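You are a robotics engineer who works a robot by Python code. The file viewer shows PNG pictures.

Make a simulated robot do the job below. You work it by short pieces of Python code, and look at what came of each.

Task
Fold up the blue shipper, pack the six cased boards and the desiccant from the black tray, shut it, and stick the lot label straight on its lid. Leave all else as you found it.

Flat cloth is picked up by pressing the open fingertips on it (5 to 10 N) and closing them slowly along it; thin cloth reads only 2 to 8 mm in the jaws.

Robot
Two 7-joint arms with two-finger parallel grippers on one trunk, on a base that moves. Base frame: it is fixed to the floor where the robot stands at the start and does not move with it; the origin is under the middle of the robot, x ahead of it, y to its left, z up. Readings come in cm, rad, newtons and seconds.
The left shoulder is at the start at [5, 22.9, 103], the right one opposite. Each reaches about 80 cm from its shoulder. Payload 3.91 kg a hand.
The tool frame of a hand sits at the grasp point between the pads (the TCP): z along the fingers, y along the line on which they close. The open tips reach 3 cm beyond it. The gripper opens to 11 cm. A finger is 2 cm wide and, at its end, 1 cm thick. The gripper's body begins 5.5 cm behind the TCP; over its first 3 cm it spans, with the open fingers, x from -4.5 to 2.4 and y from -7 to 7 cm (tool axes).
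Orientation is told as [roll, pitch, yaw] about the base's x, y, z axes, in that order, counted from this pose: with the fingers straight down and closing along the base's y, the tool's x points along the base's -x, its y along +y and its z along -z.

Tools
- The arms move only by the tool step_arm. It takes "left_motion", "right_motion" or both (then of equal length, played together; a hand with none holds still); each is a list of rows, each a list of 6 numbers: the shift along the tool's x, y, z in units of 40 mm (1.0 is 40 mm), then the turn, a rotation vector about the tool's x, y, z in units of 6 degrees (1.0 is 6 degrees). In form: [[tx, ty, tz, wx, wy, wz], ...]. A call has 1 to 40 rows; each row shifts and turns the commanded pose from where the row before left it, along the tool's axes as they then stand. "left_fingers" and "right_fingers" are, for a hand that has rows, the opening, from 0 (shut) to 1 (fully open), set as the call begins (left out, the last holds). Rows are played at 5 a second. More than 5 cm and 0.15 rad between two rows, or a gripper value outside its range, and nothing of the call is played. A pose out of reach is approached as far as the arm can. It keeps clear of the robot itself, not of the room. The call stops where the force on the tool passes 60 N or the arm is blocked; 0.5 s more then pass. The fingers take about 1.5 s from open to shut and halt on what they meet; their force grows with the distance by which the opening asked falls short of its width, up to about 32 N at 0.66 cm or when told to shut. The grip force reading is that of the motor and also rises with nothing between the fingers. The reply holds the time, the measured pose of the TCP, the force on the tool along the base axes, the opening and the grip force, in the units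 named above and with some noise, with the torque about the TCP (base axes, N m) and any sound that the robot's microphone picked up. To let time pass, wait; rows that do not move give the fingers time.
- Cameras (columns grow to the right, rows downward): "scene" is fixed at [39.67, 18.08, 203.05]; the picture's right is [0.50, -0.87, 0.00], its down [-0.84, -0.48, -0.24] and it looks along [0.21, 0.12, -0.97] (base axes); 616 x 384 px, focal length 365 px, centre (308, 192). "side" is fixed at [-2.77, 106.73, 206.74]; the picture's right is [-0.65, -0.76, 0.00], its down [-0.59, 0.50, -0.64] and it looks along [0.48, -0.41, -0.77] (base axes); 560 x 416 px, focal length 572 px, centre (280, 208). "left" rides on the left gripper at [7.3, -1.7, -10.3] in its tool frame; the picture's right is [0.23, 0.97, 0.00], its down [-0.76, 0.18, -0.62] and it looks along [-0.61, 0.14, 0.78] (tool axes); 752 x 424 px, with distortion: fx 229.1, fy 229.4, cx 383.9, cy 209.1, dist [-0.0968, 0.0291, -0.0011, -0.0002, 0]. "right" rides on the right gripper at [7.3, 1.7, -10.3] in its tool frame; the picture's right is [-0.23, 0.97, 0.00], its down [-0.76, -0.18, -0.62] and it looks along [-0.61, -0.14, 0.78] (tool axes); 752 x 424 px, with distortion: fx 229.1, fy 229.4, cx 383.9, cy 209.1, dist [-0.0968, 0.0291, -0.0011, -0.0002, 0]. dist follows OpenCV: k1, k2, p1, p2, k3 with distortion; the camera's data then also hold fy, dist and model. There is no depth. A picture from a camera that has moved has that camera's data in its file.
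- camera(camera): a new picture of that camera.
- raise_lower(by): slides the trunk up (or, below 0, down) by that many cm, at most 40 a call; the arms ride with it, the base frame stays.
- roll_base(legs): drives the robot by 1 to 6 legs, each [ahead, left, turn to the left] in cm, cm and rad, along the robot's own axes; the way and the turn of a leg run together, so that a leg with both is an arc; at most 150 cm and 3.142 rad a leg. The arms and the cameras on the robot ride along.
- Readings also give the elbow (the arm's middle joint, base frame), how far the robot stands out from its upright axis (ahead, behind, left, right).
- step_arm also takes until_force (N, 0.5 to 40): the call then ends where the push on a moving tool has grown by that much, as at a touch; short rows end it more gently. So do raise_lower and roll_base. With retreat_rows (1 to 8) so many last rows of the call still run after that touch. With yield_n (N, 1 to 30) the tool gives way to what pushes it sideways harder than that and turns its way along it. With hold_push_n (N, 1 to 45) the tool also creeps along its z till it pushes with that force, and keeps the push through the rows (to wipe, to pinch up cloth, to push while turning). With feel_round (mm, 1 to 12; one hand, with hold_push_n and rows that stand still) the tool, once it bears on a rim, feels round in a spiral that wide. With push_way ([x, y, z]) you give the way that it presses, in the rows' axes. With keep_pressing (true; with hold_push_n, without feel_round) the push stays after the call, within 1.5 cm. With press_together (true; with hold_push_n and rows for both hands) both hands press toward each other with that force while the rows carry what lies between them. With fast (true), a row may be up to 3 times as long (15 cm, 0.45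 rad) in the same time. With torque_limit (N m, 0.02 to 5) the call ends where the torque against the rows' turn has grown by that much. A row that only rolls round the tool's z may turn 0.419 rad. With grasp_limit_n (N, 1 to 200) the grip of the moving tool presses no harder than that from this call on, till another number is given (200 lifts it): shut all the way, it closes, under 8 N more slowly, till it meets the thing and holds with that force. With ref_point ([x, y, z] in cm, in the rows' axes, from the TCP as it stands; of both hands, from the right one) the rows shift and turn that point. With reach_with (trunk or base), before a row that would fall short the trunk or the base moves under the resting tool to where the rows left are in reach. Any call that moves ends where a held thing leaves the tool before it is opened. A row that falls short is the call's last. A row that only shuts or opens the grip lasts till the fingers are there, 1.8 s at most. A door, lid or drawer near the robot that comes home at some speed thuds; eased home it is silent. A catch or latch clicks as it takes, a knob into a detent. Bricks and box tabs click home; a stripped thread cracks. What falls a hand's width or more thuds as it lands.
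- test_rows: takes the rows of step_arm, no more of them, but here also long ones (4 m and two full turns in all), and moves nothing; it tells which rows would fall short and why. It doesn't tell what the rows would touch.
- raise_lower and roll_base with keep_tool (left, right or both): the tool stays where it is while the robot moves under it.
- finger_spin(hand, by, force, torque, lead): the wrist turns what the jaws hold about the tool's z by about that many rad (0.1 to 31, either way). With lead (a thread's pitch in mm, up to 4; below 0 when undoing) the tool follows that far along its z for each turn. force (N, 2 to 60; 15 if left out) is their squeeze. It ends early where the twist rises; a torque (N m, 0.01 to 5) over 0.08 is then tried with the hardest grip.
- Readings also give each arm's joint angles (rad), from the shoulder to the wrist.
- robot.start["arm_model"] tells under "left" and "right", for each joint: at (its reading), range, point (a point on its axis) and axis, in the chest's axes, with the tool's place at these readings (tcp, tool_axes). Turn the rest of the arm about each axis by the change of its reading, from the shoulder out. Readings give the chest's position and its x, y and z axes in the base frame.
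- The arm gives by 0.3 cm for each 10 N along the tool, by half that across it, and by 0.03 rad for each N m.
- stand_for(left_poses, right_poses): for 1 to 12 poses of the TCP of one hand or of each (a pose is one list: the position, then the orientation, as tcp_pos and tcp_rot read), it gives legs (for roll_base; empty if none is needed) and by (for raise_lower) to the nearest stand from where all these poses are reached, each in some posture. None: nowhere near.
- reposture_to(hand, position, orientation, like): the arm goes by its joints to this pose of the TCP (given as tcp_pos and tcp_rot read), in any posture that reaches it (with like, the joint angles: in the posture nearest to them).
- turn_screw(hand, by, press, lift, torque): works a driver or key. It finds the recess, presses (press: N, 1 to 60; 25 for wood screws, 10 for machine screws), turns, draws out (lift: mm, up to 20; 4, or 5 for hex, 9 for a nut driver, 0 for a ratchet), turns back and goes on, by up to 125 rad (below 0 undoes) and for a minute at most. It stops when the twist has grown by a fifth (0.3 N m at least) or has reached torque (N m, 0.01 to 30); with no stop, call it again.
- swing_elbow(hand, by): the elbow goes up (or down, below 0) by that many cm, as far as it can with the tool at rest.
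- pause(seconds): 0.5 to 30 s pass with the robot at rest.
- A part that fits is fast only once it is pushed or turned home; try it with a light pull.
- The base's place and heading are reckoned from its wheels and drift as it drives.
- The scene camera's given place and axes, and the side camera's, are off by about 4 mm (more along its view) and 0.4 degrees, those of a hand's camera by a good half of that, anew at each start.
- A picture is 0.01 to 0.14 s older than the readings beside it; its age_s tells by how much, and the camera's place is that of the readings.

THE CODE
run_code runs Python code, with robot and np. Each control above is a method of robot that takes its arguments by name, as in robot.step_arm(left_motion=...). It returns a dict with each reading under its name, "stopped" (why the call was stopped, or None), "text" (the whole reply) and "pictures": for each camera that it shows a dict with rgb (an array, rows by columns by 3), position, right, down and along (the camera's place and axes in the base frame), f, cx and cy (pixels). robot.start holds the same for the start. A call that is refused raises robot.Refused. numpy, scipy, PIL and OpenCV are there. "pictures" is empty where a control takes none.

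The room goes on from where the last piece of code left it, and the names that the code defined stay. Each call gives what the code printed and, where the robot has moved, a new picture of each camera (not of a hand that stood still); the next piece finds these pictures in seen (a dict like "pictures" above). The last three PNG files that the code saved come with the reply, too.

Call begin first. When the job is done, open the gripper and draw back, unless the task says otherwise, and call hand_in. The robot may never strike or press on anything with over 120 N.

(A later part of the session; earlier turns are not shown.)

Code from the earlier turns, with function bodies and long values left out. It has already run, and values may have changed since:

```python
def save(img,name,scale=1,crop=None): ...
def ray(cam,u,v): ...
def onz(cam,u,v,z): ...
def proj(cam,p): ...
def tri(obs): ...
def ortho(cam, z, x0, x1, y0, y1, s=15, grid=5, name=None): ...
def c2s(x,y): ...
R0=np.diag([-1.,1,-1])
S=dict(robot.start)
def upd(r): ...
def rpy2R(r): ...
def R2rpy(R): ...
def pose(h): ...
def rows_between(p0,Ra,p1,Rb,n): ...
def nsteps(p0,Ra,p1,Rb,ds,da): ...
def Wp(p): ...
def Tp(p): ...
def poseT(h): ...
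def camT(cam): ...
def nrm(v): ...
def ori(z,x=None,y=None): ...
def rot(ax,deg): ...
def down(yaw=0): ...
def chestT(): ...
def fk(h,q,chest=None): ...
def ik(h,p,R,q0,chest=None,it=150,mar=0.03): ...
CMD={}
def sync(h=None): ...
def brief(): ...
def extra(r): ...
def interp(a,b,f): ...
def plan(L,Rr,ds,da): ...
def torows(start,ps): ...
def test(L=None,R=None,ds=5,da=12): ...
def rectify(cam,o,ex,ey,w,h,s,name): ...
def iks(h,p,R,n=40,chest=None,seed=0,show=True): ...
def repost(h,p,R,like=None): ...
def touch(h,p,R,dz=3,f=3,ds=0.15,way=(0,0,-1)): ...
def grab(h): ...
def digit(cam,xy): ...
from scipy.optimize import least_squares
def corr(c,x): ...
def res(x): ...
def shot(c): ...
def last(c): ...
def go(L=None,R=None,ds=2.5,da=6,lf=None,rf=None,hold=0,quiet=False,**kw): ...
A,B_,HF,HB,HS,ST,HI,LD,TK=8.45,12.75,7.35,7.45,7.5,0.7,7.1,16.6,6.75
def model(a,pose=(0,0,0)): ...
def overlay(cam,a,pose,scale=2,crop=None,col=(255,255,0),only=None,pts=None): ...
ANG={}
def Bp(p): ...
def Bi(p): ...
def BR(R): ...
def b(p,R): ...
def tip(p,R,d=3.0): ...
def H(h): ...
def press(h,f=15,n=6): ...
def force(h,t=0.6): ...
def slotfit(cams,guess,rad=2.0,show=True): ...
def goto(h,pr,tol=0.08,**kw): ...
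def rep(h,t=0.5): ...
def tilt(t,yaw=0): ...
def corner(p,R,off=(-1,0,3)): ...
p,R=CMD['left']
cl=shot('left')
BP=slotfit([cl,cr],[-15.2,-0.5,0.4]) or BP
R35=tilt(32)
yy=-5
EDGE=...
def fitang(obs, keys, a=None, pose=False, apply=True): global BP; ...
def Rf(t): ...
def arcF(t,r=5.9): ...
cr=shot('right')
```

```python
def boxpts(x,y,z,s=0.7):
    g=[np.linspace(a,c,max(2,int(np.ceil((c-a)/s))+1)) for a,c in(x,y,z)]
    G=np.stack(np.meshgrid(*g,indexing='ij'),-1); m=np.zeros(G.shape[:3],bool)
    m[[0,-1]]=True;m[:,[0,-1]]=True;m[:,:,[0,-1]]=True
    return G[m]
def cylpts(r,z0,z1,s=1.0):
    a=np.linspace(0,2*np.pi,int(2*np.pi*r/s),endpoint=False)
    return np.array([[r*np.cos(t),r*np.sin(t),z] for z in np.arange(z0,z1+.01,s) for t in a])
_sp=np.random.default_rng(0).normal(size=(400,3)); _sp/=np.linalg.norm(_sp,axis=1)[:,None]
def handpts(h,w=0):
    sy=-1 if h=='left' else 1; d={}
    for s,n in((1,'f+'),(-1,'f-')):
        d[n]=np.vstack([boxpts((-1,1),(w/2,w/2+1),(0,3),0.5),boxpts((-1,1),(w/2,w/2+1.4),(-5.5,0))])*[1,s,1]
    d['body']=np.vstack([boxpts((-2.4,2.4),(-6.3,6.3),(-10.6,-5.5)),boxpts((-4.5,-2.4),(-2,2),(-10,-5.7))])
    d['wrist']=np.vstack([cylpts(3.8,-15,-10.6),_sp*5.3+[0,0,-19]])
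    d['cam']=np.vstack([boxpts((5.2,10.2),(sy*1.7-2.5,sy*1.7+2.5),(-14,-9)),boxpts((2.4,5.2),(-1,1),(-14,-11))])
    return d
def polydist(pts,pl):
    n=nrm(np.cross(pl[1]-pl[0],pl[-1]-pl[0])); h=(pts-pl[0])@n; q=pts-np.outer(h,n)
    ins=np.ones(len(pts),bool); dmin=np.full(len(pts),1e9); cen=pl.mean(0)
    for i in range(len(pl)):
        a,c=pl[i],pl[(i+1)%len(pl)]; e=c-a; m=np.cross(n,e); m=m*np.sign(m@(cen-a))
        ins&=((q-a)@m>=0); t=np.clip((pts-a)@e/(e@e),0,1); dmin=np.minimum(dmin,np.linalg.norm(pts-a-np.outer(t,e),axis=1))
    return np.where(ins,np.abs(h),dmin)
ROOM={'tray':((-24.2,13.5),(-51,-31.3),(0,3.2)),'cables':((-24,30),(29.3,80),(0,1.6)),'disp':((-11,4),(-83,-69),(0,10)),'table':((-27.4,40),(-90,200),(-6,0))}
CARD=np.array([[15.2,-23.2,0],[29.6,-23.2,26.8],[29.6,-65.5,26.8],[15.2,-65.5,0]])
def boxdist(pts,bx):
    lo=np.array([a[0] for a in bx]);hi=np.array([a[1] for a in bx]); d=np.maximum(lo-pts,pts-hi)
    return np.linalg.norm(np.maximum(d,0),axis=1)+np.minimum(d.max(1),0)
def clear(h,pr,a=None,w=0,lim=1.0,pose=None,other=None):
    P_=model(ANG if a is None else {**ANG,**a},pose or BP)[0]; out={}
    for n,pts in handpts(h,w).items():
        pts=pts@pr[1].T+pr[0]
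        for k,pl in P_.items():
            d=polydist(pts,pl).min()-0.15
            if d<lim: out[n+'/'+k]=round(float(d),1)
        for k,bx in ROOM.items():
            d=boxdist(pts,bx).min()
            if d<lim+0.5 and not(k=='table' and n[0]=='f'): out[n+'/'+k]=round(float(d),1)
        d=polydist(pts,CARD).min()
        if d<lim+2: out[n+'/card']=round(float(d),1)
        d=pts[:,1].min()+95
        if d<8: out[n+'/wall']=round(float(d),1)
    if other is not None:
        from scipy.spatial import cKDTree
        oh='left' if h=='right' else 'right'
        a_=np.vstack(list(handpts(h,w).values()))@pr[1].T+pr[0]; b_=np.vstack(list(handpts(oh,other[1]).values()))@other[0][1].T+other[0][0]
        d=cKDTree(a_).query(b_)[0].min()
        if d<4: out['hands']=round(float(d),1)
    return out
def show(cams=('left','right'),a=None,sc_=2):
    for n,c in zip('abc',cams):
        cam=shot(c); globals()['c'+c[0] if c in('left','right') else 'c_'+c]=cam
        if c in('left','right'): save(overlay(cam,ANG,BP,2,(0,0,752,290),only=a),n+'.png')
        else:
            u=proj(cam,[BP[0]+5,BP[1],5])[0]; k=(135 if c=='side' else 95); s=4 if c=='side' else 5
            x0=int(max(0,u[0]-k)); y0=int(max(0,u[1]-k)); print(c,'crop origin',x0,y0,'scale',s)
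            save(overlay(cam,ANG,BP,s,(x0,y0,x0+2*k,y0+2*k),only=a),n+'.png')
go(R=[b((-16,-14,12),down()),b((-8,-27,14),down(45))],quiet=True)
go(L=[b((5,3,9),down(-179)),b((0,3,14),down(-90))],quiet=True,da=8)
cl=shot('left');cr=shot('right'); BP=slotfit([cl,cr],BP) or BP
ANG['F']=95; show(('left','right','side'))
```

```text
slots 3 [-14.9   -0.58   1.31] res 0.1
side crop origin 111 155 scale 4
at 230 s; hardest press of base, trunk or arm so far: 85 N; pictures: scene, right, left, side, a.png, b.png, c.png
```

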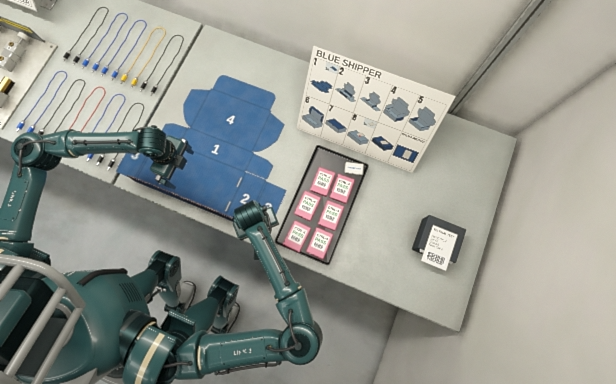

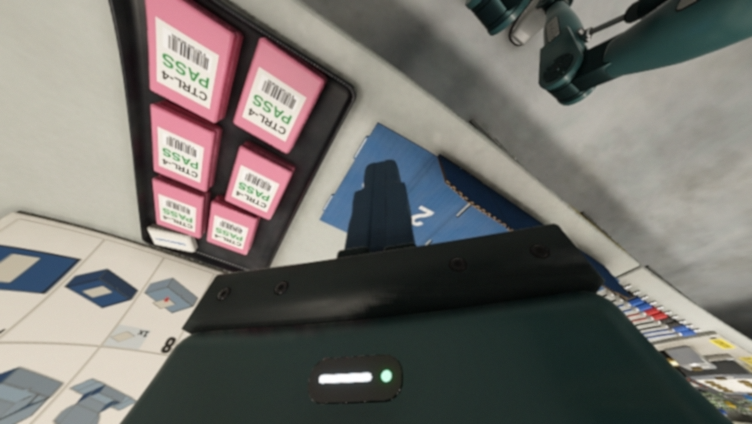

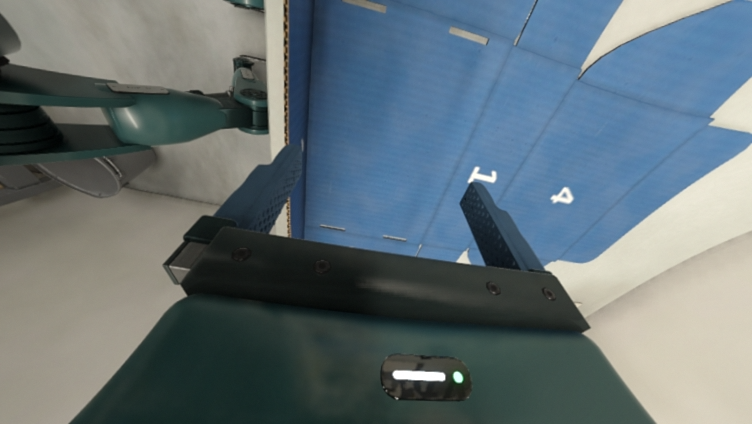

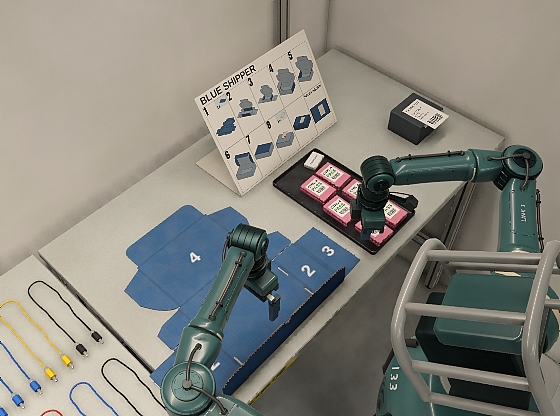

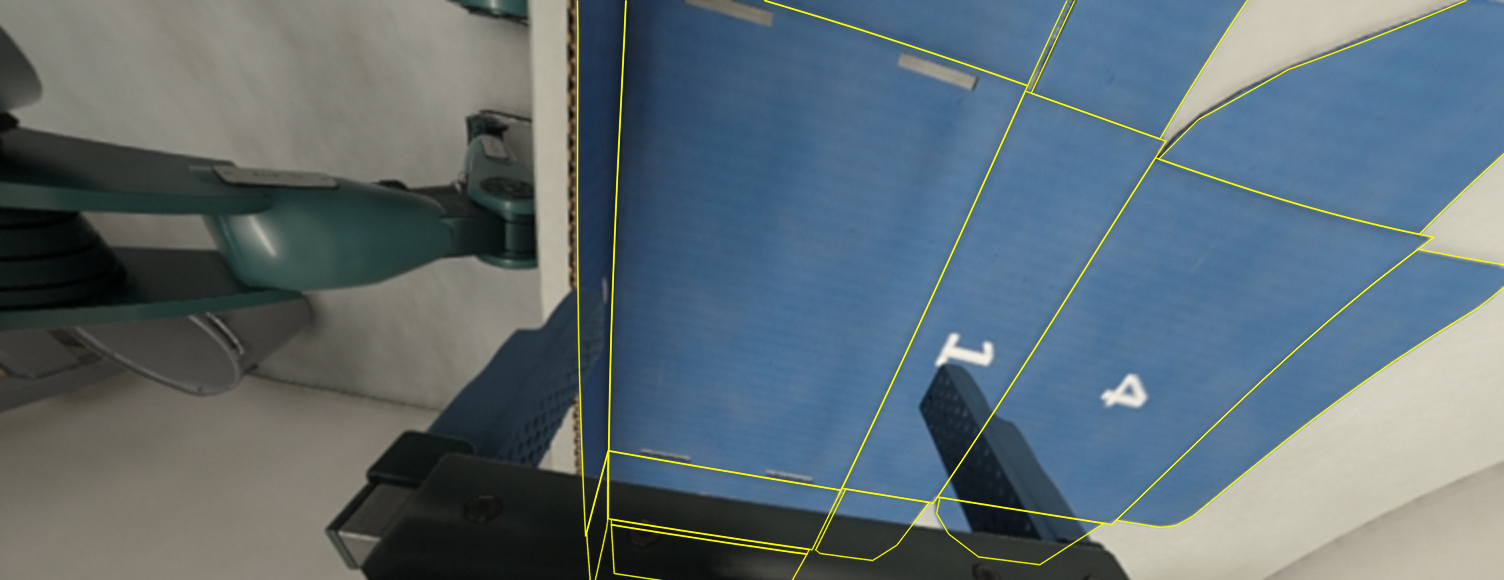

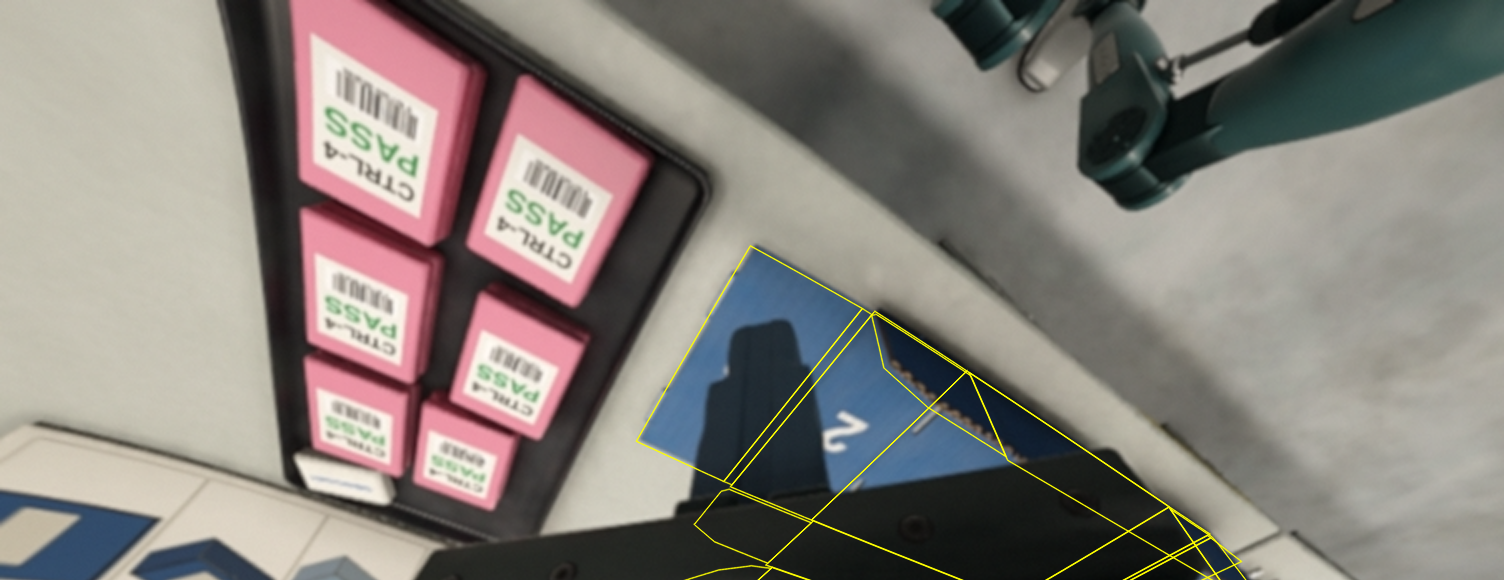

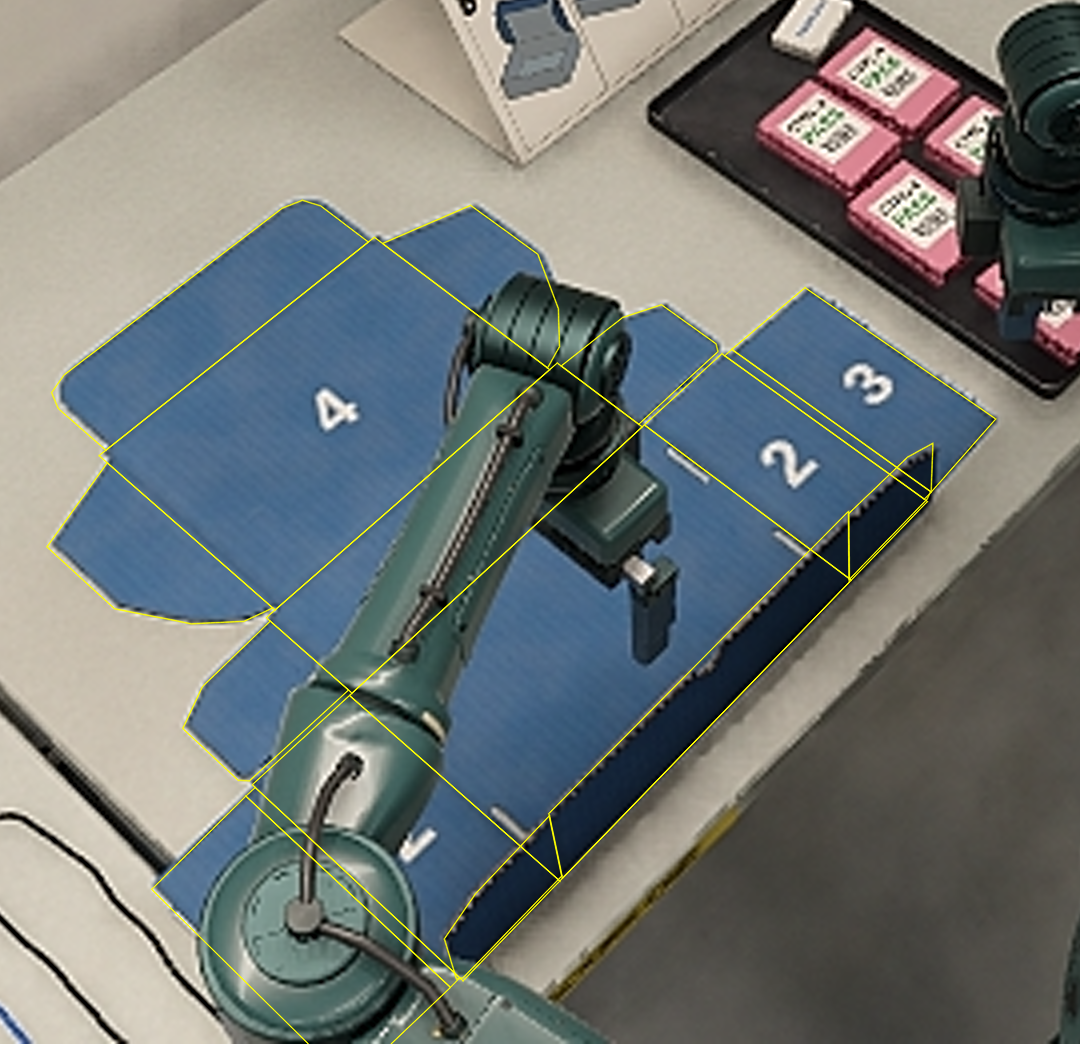

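```python
ANG['F']=94
r=upd(robot.roll_base(legs=[[6,0,0]])); extra(r); sync(); print(chestT()[0])
FP=np.vstack([v for k,v in handpts('right',0).items() if k[0]=='f']); FP=FP[FP[:,2]>0.5]
def contact(p,n,R):
    # TCP pose (box frame) whose closed fingertip lies over p and touches the plane through p from its -n side
    t=np.array(p,float)-3*R[:,2]; d=((FP@R.T+t-p)@n).max(); return b(t-d*np.array(n),R)
def backpose(th):
    t=np.radians(th); e=np.array([np.cos(t),0,np.sin(t)]); n=np.array([-np.sin(t),0,np.cos(t)])
    r=np.interp(th,[20,50,95,135],[14,13,8.5,7.5]); y=np.interp(th,[20,50,95],[-13.8,-12.5,-10.3])
    z=[np.interp(th,[20,60,95,135],[0.35,0.0,-0.35,-0.3]),0.87,np.interp(th,[20,60,95,135],[-0.25,-0.2,-0.35,-0.5])]
    return contact(np.array([A,y,0.15])+r*e-0.15*n,n,ori(z,x=[-1,0,0]))
holdL=tip((-4.6,-1.5,0.3),tilt(22))
q=np.array(S['right_joint angles'])
for th in (20,35,50,65,80,95,110,120,132):
    pr=backpose(th); q,e,pts=ik('right',*pr,q)
    print(th,np.round(pr[0],1),np.round(e,3),np.round(q,2),np.round(pts[3]),clear('right',pr,{'B':th},lim=0.6,other=(holdL,11)),clear('left',holdL,{'B':th,'lid':5},w=11,lim=0.6))
```

```text
[-57.50140983  -0.70708356  27.42      ]
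20 [  6.7 -16.6   3.8] 0.0 [ 1.13  0.6  -1.34  0.88  2.74 -0.91 -0.22] [-28. -40.  17.] {'f+/DR': -0.1, 'f-/DR': 0.3, 'body/table': -1.1, 'wrist/tray': 0.2} {'f+/floor': -0.1, 'f+/F': -0.0, 'f-/floor': -0.1, 'f-/F': -0.0, 'body/F': 0.4}
35 [  5.5 -16.1   6.9] 0.0 [ 1.2   0.59 -1.36  0.85  2.73 -1.07 -0.16] [-27. -39.  18.] {'f+/DR': -0.1, 'f-/DR': 0.0} {'f+/floor': -0.1, 'f+/F': -0.0, 'f-/floor': -0.1, 'f-/F': -0.0, 'body/F': 0.4}
50 [  3.5 -15.6   9.5] 0.0 [ 1.25  0.59 -1.38  0.85  2.74 -1.22 -0.11] [-27. -39.  19.] {'f+/lid': 0.5, 'f+/DR': -0.1, 'f-/DR': -0.0} {'f+/floor': -0.1, 'f+/F': -0.0, 'f-/floor': -0.1, 'f-/F': -0.0, 'body/F': 0.4}
65 [  0.3 -14.9  10.6] 0.0 [ 1.28  0.61 -1.4   0.91  2.73 -1.33 -0.08] [-27. -40.  20.] {'f+/lid': 0.1, 'f+/DR': -0.1, 'f-/lid': 0.5, 'f-/DR': 0.2, 'body/DR': 0.0} {'f+/floor': -0.1, 'f+/F': -0.0, 'f-/floor': -0.1, 'f-/F': -0.0, 'body/F': 0.4}
80 [ -2.5 -14.1  10.7] 0.0 [ 1.32  0.6  -1.45  0.94  2.69 -1.45 -0.04] [-27. -40.  21.] {'f+/lid': -0.0, 'f+/DR': 0.2, 'f-/lid': 0.2, 'f-/DR': 0.3, 'body/DR': -0.1} {'f+/floor': -0.1, 'f+/F': -0.0, 'f-/floor': -0.1, 'f-/F': -0.0, 'body/F': 0.4}
95 [ -4.7 -13.3   9.8] 0.0 [ 1.34  0.56 -1.49  0.93  2.65 -1.55 -0.02] [-26. -38.  21.] {'f+/lid': 0.1, 'f+/DR': 0.6, 'f-/B': 0.2, 'f-/lid': 0.0, 'f-/DR': 0.4} {'f+/floor': -0.1, 'f+/F': -0.0, 'f-/floor': -0.1, 'f-/F': -0.0, 'body/F': 0.4}
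110 [ -6.7 -13.3   9.4] 0.0 [ 1.35  0.66 -1.52  1.13  2.62 -1.43  0.05] [-27. -41.  22.] {'f+/lid': 0.3, 'f-/B': 0.2, 'f-/lid': -0.0, 'f-/DR': 0.4} {'f+/floor': -0.1, 'f+/F': -0.0, 'f-/floor': -0.1, 'f-/F': -0.0, 'body/F': 0.4}
120 [ -8.  -13.3   8.9] 0.0 [ 1.35  0.71 -1.53  1.23  2.59 -1.37  0.08] [-28. -42.  22.] {'f+/lid': 0.4, 'f-/B': 0.1, 'f-/lid': 0.0, 'f-/DR': 0.4} {'f+/floor': -0.1, 'f+/F': -0.0, 'f-/floor': -0.1, 'f-/F': -0.0, 'body/F': 0.4}
132 [ -9.4 -13.3   8.1] 0.0 [ 1.35  0.76 -1.55  1.33  2.55 -1.3   0.12] [-29. -43.  22.] {'f+/lid': 0.6, 'f-/B': 0.1, 'f-/lid': -0.0, 'f-/DR': 0.4} {'f+/floor': -0.1, 'f+/F': -0.0, 'f-/floor': -0.1, 'f-/F': -0.0, 'body/F': 0.4, 'body/lid': -0.0, 'wrist/lid': -0.1, 'wrist/T': -0.1}
at 231 s; hardest press of base, trunk or arm so far: 85 N; pictures: scene, right, left, side
```

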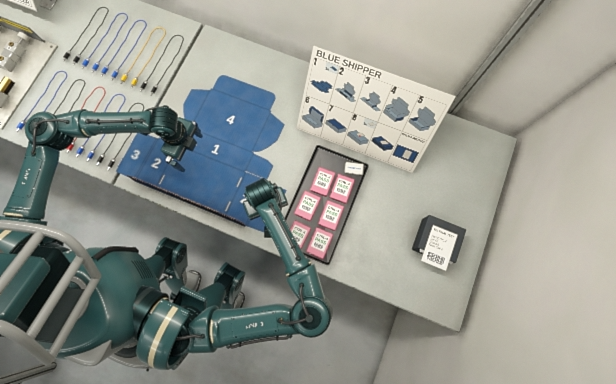

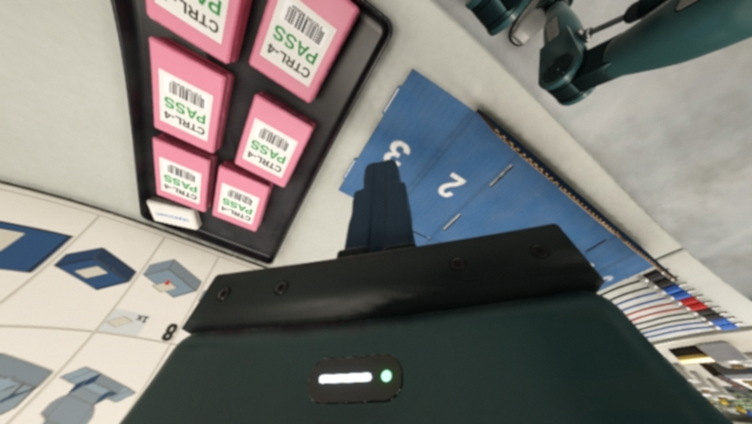

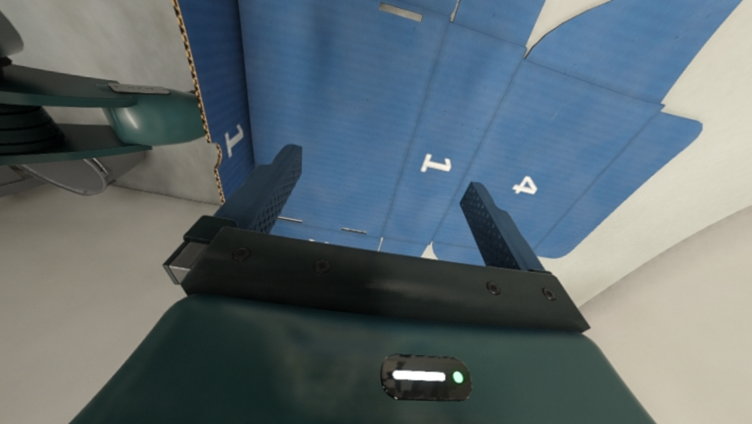

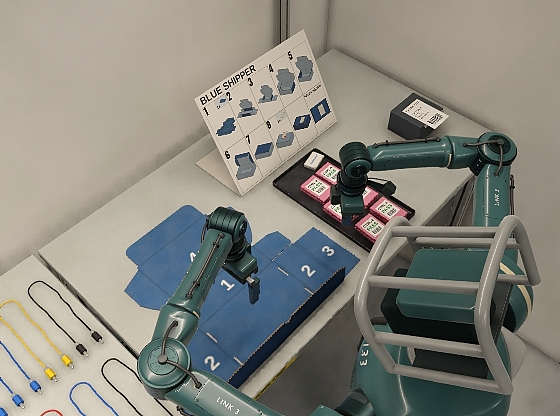

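```python
cl=shot('left');cr=shot('right'); BP=slotfit([cl,cr],BP) or BP
Rg=rot('y',4)@down(-90)
go(L=[b((-8.0,3,13),Rg)],R=[b((8,-30,17),down(60)),b((19,-27,14),ori([0.35,0.8,-0.5],x=[-1,0,0]))],lf=0.3,quiet=True)
go(L=[b((-8.1,3,6),Rg)],ds=1.2,quiet=True)
go(L=CMD['left'],lf=0,hold=5)
def about(pr,c,Rr,sh=(0,0,0)): return (np.array(c)+Rr@(pr[0]-np.array(c))+np.array(sh),Rr@pr[1])
g0=CMD['left']; cf=Bp((-A,0,0.15))
go(L=[about(g0,cf,BR(rot('y',-12))@BR(np.eye(3)).T,(0,0,2)),about(g0,cf,BR(rot('y',-28))@BR(np.eye(3)).T,(1.5,0,8))],ds=0.8,da=3)
```

```text
slots 4 [-14.99  -0.62   0.87] res 0.17
t=239.6 stop=None
 l p=[-23.49, 2.22, 6.11] z=[-0.07, -0.0, -1.0] x=[-0.02, 1.0, 0.0] F=[-0.9, -1.2, -0.8] w=0.25 g=32.0 elb=[-23.0, 32.0, 27.0] q=[1.5, 0.4, -1.64, 1.99, 1.55, -1.51, 0.04]
 r p=[4.55, -27.34, 13.99] z=[0.33, 0.8, -0.5] x=[-0.94, 0.28, -0.19] F=[0.3, -0.5, -0.2] w=0.00 g=25.3 elb=[-31.0, -46.0, 26.0] q=[1.38, 0.87, -1.43, 1.07, 2.46, -1.04, 0.04]
t=242.2 stop=None
 l p=[-24.62, 1.98, 13.43] z=[0.4, 0.01, -0.92] x=[-0.02, 1.0, 0.0] F=[-0.6, 1.3, -1.4] w=0.28 g=32.4 elb=[-23.0, 30.0, 33.0] q=[1.71, 0.34, -1.63, 2.3, 1.28, -1.64, 0.41]
 r p=[4.55, -27.34, 13.99] z=[0.33, 0.8, -0.5] x=[-0.94, 0.28, -0.19] F=[0.1, 0.1, 0.8] w=0.00 g=25.4 elb=[-32.0, -46.0, 25.0] q=[1.38, 0.87, -1.43, 1.07, 2.46, -1.03, 0.04]
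at 242 s; hardest press of base, trunk or arm so far: 85 N; pictures: scene, right, left, side
```

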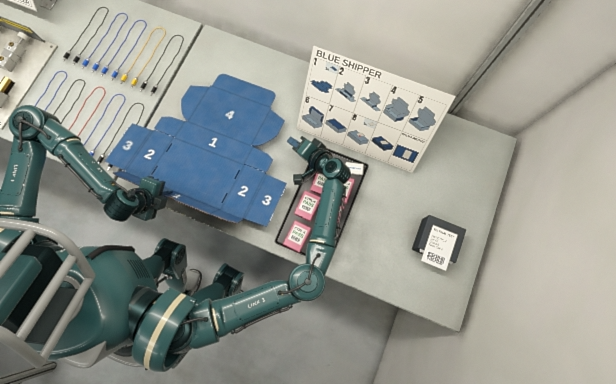

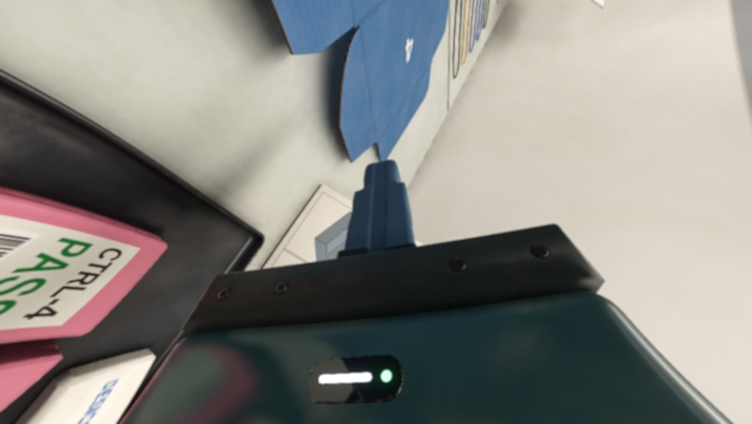

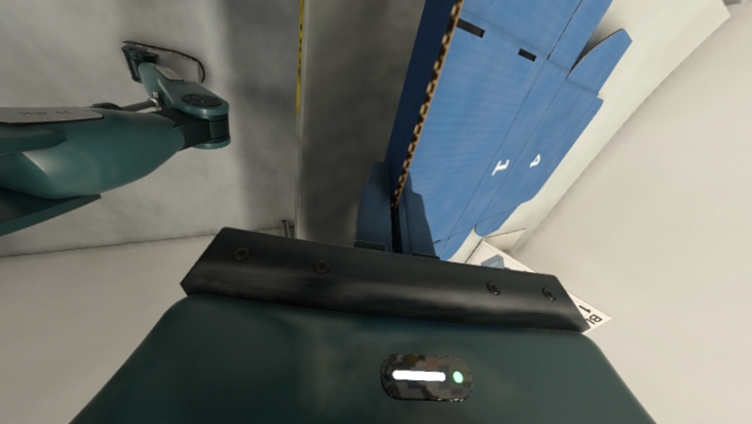

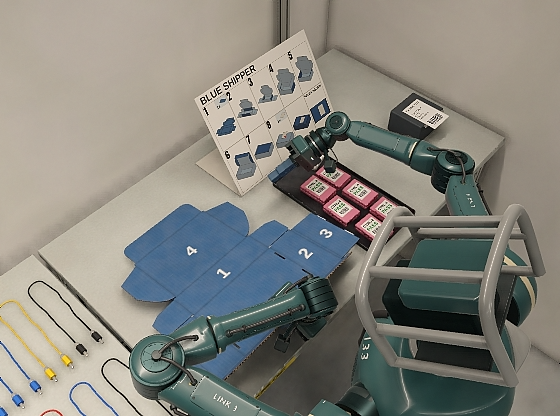

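```python
cr=last('right');cs=last('side');cc=last('scene')
print(tri([(cr,351,162),(cs,235,203),(cc,283,120)]))
print(tri([(cr,292,53),(cs,283,222),(cc,272,157)]))
print(tri([(cr,340,125),(cs,249,215),(cc,278,136)]))
print(backpose(28)[0],backpose(28)[0]+3*backpose(28)[1][:,2])
```

```text
(array([ 13.89547192, -18.62867685,   2.76505046]), [0.33, 1.07, 1.02])
(array([ -0.61000316, -21.28582149,   4.98723506]), [0.41, 1.61, 1.31])
(array([  8.20362506, -18.65807597,   2.82103216]), [0.57, 1.07, 0.59])
[  5.93362269 -16.51917825   5.49925807] [  6.780598   -13.74392102   4.73729998]
at 242 s; hardest press of base, trunk or arm so far: 85 N; pictures: none, as the robot has not moved
```

```python
p,R=CMD['left']
go(L=(p+np.array([0,0,3]),R),ds=1,quiet=True)
Re=ori([0.25,0.70,-0.67],x=[-1,0,0])
e0=(np.array([7.5,-21.5,1.5])-3*Re[:,2],Re); e1=(np.array([7.5,-14.5,1.5])-3*Re[:,2],Re)
print(clear('right',e0,{'B':30},lim=1),clear('right',e1,{'B':30},lim=1))
test(R=[(e0[0]+[0,0,5],Re),e0,e1,backpose(28)])
go(R=[(e0[0]+[0,0,5],Re),e0],ds=1.2)
cr=shot('right'); save(overlay(cr,None,BP,2,(0,0,752,290)),'a.png')
```

```text
{'body/tray': -0.5} {'f+/DR': 0.1}
TEST 8 every row is in reach
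t=246.4 stop=None
 l p=[-24.52, 2.26, 16.58] z=[0.41, 0.01, -0.91] x=[-0.02, 1.0, 0.0] F=[0.7, -0.4, -0.9] w=0.28 g=31.8 elb=[-23.0, 31.0, 35.0] q=[1.76, 0.35, -1.56, 2.29, 1.37, -1.68, 0.38]
 r p=[6.85, -23.49, 3.53] z=[0.25, 0.7, -0.67] x=[-0.97, 0.18, -0.18] F=[0.2, -0.3, 0.3] w=0.00 g=24.5 elb=[-27.0, -40.0, 23.0] q=[1.31, 0.61, -1.52, 0.79, 2.34, -1.04, -0.05]
at 246 s; hardest press of base, trunk or arm so far: 85 N; pictures: scene, right, left, side, a.png
```

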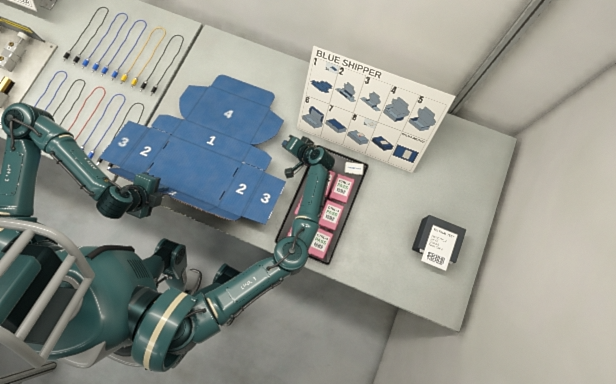

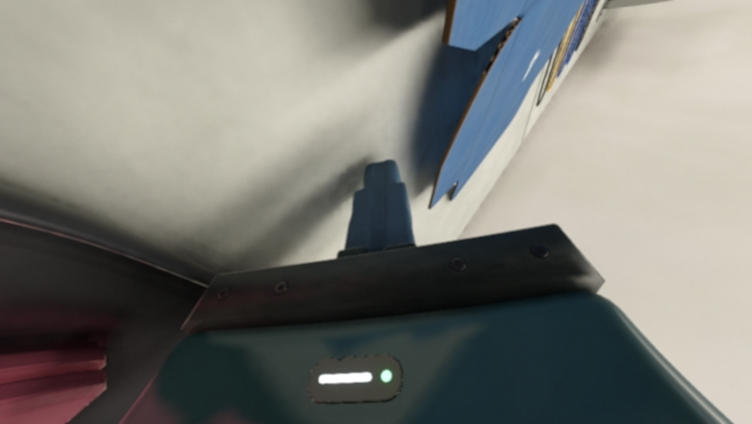

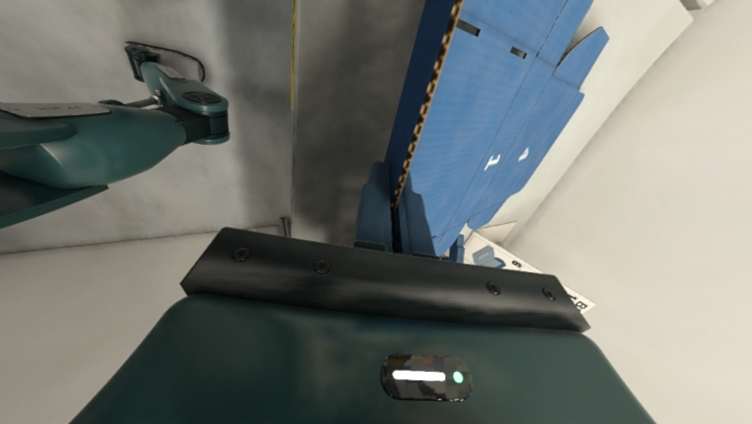

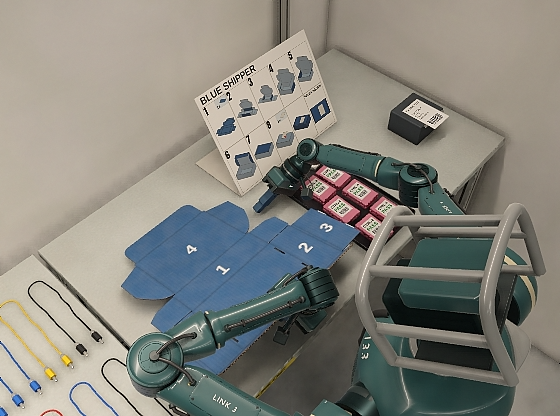

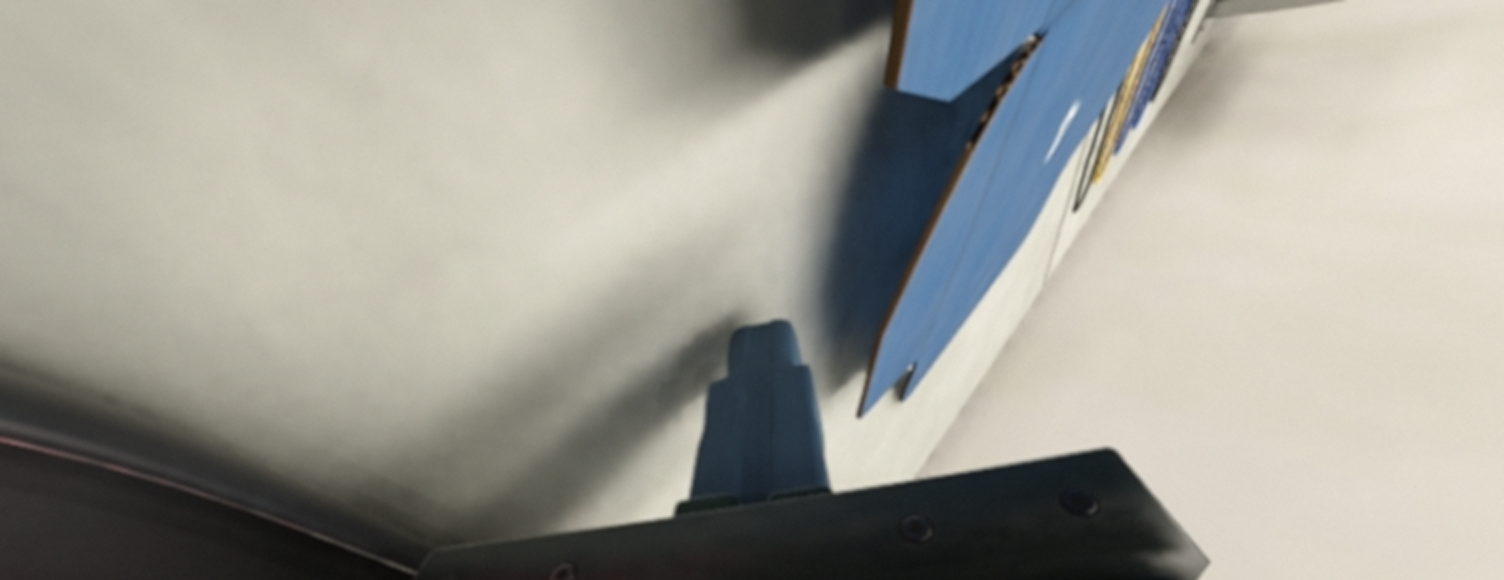

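```python
def ony(cam,u,v,y):
    o,d=ray(cam,u,v); return o+d*(y-o[1])/d[1]
def onx(cam,u,v,x):
    o,d=ray(cam,u,v); return o+d*(x-o[0])/d[0]
pe=ony(cr,440,166,-18.6); print(pe,ony(cr,430,207,-18.6))
if pe[2]>2.5:
    go(R=[e1],ds=0.8,quiet=True); rep('right')
    go(R=[backpose(28)],ds=0.8,da=3,quiet=True); rep('right')
    go(L=[about(g0,cf,BR(rot('y',-16))@BR(np.eye(3)).T,(0.5,0,3)),about(g0,cf,BR(rot('y',-10))@BR(np.eye(3)).T,(0,0,0.15))],ds=0.8,da=3,quiet=True)
    go(L=CMD['left'],lf=0.3,hold=3)
```

```text
[  8.19649046 -18.6          4.08859843] [ 13.68416532 -18.6          2.94631022]
  tip [ 22.44 -14.27   1.56] F [ 0.4 -2.  -0.3]
  tip [ 21.62 -13.51   4.81] F [ 0.4 -1.1 -0.4]
t=257.2 stop=None
 l p=[-24.38, 2.19, 6.31] z=[0.11, 0.01, -0.99] x=[-0.01, 1.0, 0.0] F=[-2.5, 0.8, -0.1] w=3.29 g=0.6 elb=[-23.0, 32.0, 27.0] q=[1.52, 0.39, -1.67, 2.13, 1.37, -1.52, 0.19]
 r p=[6.01, -16.55, 5.56] z=[0.28, 0.93, -0.25] x=[-0.96, 0.27, -0.09] F=[1.4, -0.4, -0.2] w=0.00 g=25.2 elb=[-29.0, -38.0, 16.0] q=[1.04, 0.55, -1.07, 0.83, 2.48, -1.05, -0.13]
at 257 s; hardest press of base, trunk or arm so far: 85 N; pictures: scene, right, left, side
```

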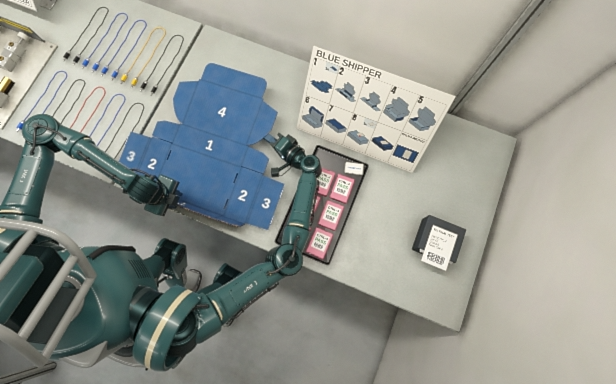

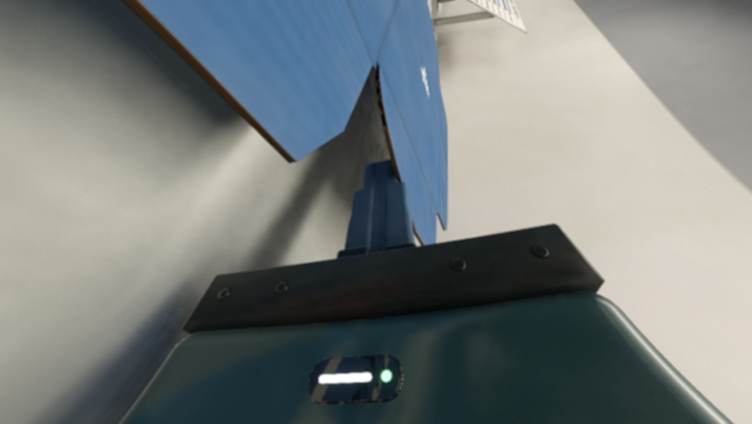

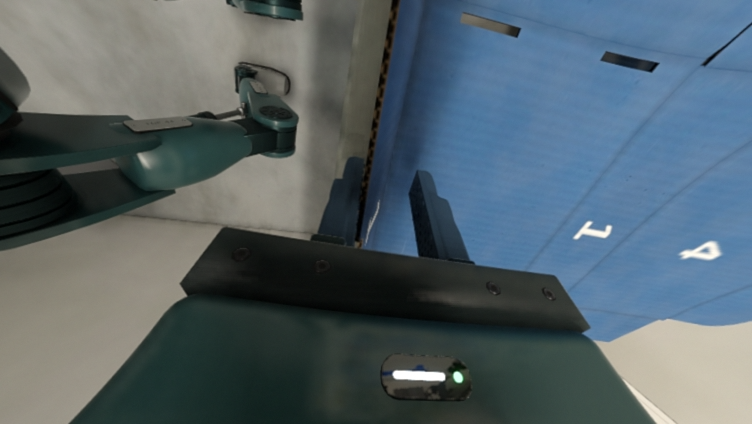

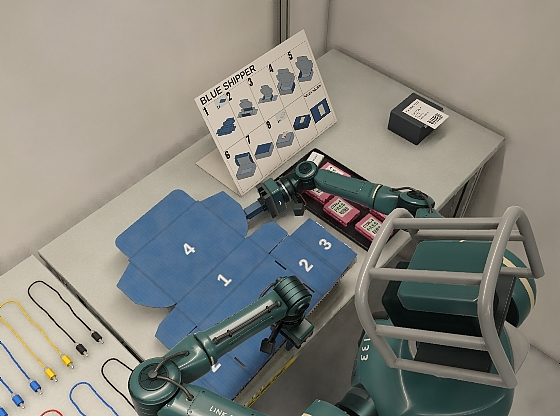

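```python
p,R=CMD['left']
go(L=[(p+np.array([-1,0,0.5]),R),(p+np.array([-2.2,0,8]),R)],ds=1,quiet=True)
go(L=[tip((-3.8,-1,11),tilt(10))],lf=1,quiet=True,da=8)
go(L=[tip((-3.8,-1,3),tilt(15))],ds=1.5,quiet=True)
go(L=[tip((-3.8,-1,0.6),tilt(15))],ds=0.5,quiet=True,until_force=8)
go(L=CMD['left'],hold=8,hold_push_n=20,keep_pressing=True,push_way=[float(v) for v in CMD['left'][1].T@[0,0,-1]])
cl=shot('left'); print(slotfit([cl],BP)); show(('left','right','side'))
```

```text
!! stopped in row 5 (left hand): the force on the tool changed by as much as was asked; the commanded pose now lies on the row's line, as far along as the tool got
t=267.8 stop=None
 l p=[-19.56, -1.71, 3.83] z=[0.27, 0.01, -0.96] x=[-0.96, -0.02, -0.27] F=[2.1, 1.3, 18.6] w=10.97 g=0.2 elb=[-22.0, 27.0, 27.0] q=[1.49, 0.25, -1.74, 1.95, 1.16, -1.47, 1.77]
 r p=[5.89, -16.5, 5.59] z=[0.28, 0.93, -0.25] x=[-0.96, 0.27, -0.08] F=[-1.9, 0.4, -3.2] w=0.00 g=25.2 elb=[-29.0, -38.0, 16.0] q=[1.03, 0.54, -1.08, 0.82, 2.48, -1.05, -0.14]
slots found 0 []
None
side crop origin 111 155 scale 4
at 268 s; hardest press of base, trunk or arm so far: 85 N; pictures: scene, left, side, a.png, b.png, c.png
```

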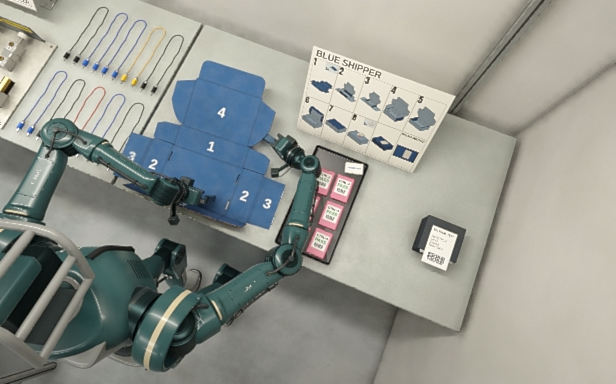

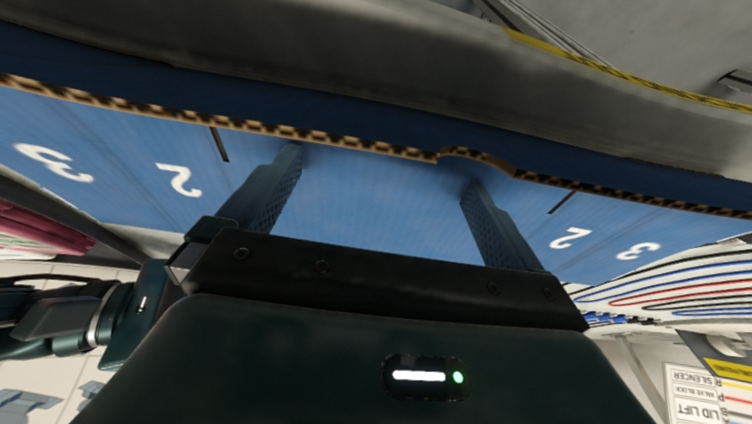

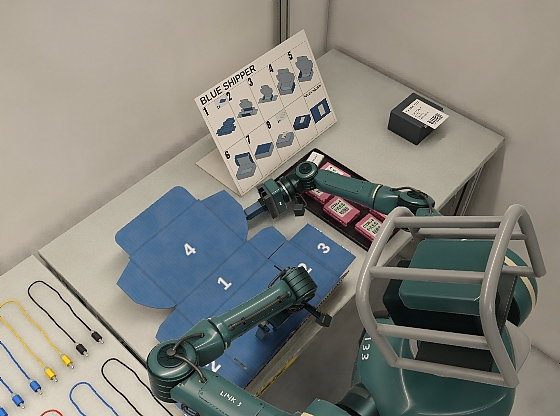

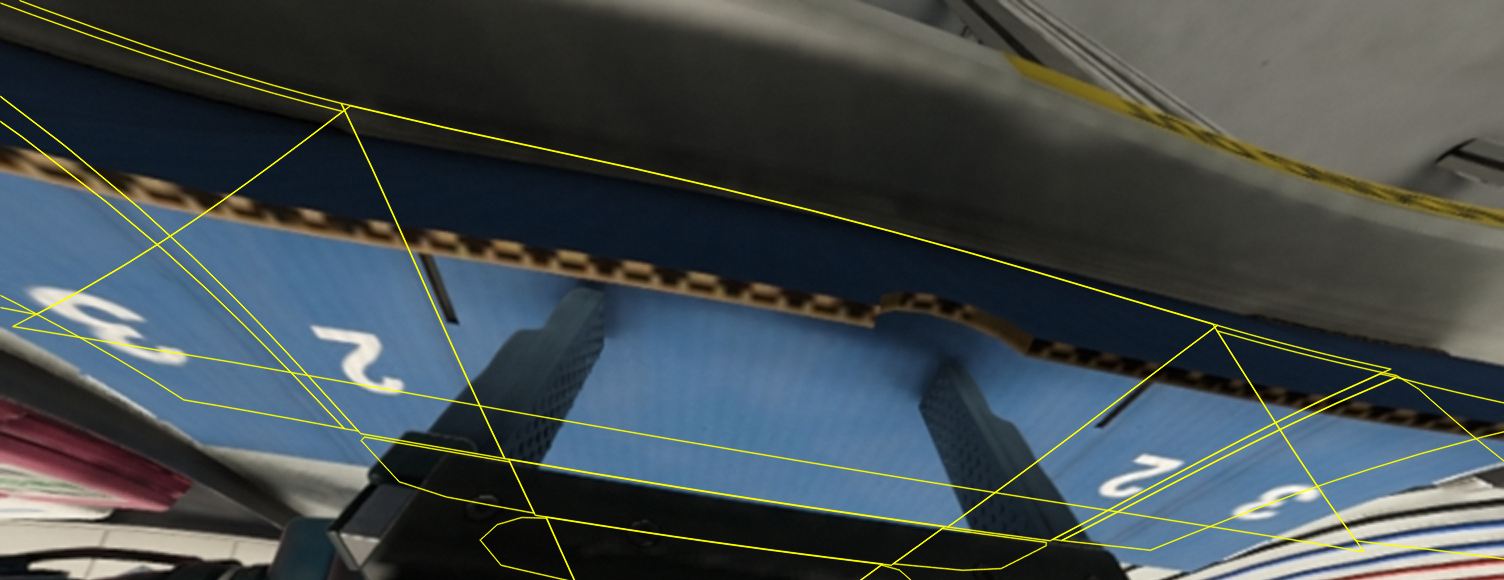

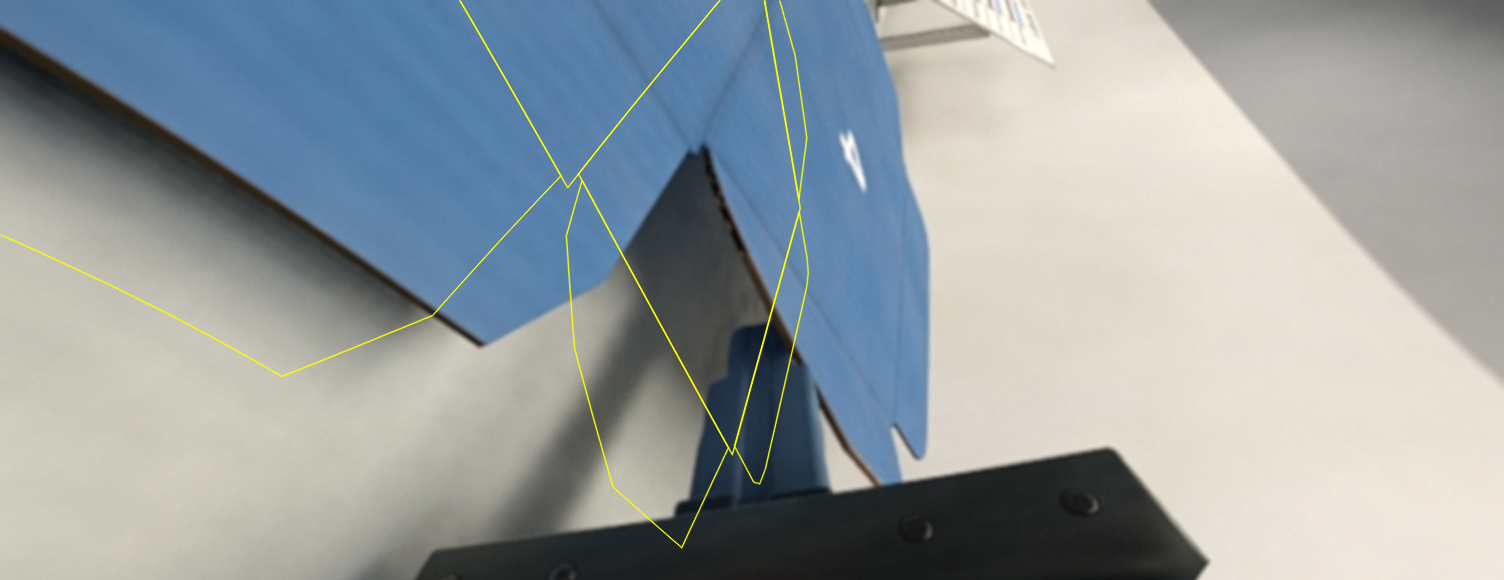

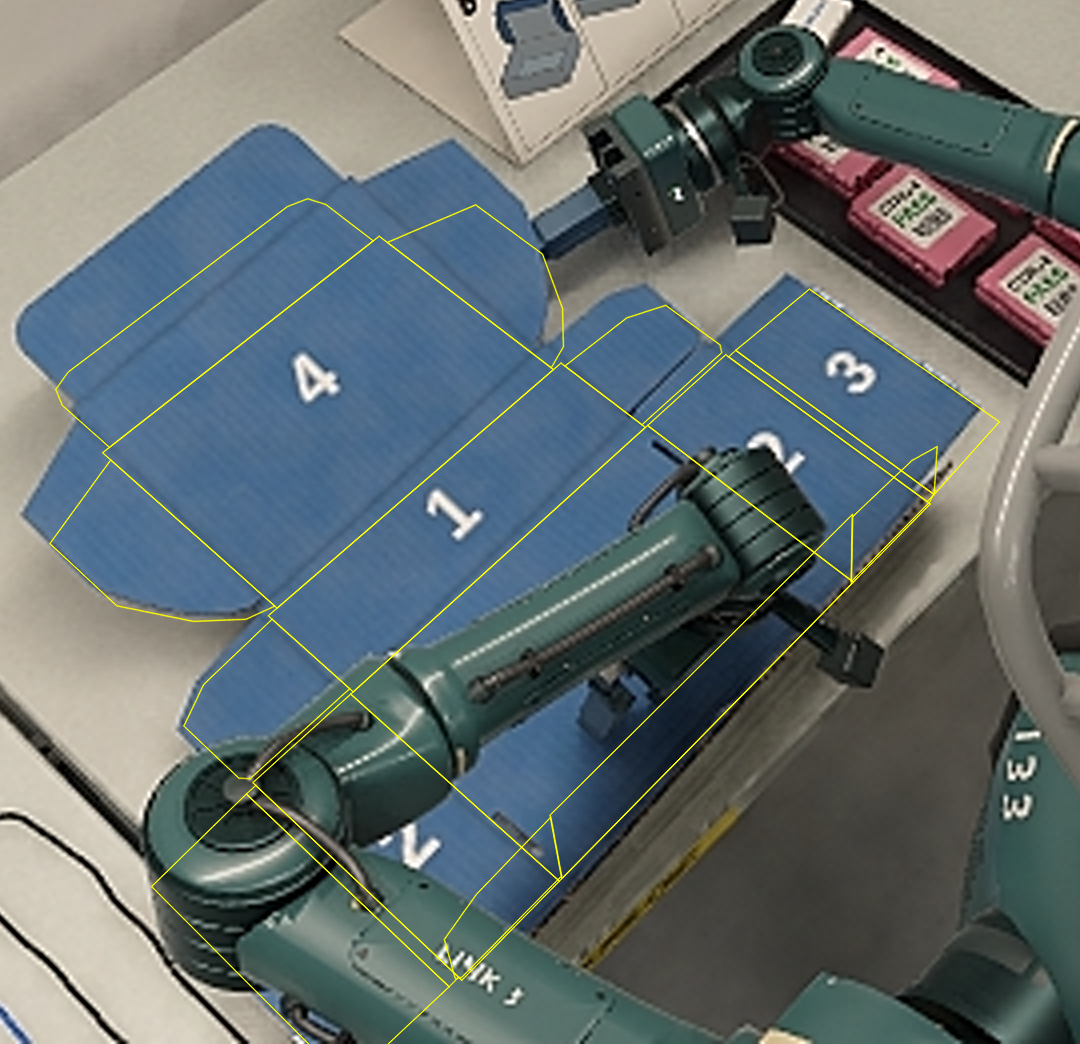

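```python
def pressdown(h,f,n=8):
    return go(**{H(h):CMD[h]},hold=n,hold_push_n=f,keep_pressing=True,push_way=[float(v) for v in CMD[h][1].T@[0,0,-1]],quiet=True)
pressdown('left',34); brief()
def fitang(obs,keys,a=None,pose=False,apply=True):
    global BP
    a=dict(ANG if a is None else a)
    def f(x):
        aa=dict(a); aa.update(zip(keys,x)); P_,M_=model(aa,list(x[len(keys):]) if pose else BP); out=[]
        for o in obs:
            cam,u,v,n=o[:4]; c,d=ray(cam,u,v); ii=o[4:] or EDGE[n]
            if len(ii)==1:
                p=(M_[n]@np.array([ii[0][0],ii[0][1],0,1]))[:3] if isinstance(ii[0],tuple) else P_[n][ii[0]]
                w=p-c; out+=list(w-d*(w@d))
            else:
                p0,p1=P_[n][ii[0]],P_[n][ii[1]]; out.append((p0-c)@nrm(np.cross(d,p1-p0)))
        if pose: out+=list((x[len(keys):]-np.array(BP))*0.03)
        out+=[(x[i]-a.get(k,0))*1e-3 for i,k in enumerate(keys)]
        return np.array(out)
    s=least_squares(f,np.array([a.get(k,0) for k in keys]+(list(BP) if pose else []),float))
    print('fit',{k:round(float(v),1) for k,v in zip(keys,s.x)},np.round(s.x[len(keys):],2),'res',np.round(np.abs(s.fun).max(),2))
    if apply:
        ANG.update(zip(keys,map(float,s.x)))
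        if pose: BP=[float(v) for v in s.x[len(keys):]]
cl=shot('left'); cs=shot('side')
ortho(cl,0.3,-24,-4,-31,31,s=24,grid=2,name='a.png')
ortho(cs,0.3,-28,2,-34,0,s=24,grid=2,name='b.png');
```

```text
t=269.8 stop=None
 l p=[-19.47, -1.69, 3.4] z=[0.28, 0.01, -0.96] x=[-0.96, -0.02, -0.28] F=[1.5, 5.6, 35.7] w=10.97 g=0.6 elb=[-22.0, 28.0, 26.0] q=[1.48, 0.25, -1.75, 1.95, 1.14, -1.47, 1.78]
 r p=[5.94, -16.45, 5.61] z=[0.28, 0.93, -0.25] x=[-0.96, 0.27, -0.08] F=[-1.5, -1.3, -4.9] w=0.00 g=24.8 elb=[-28.0, -38.0, 16.0] q=[1.04, 0.54, -1.08, 0.82, 2.48, -1.05, -0.14]
at 270 s; hardest press of base, trunk or arm so far: 85 N; pictures: scene, side, a.png, b.png
```

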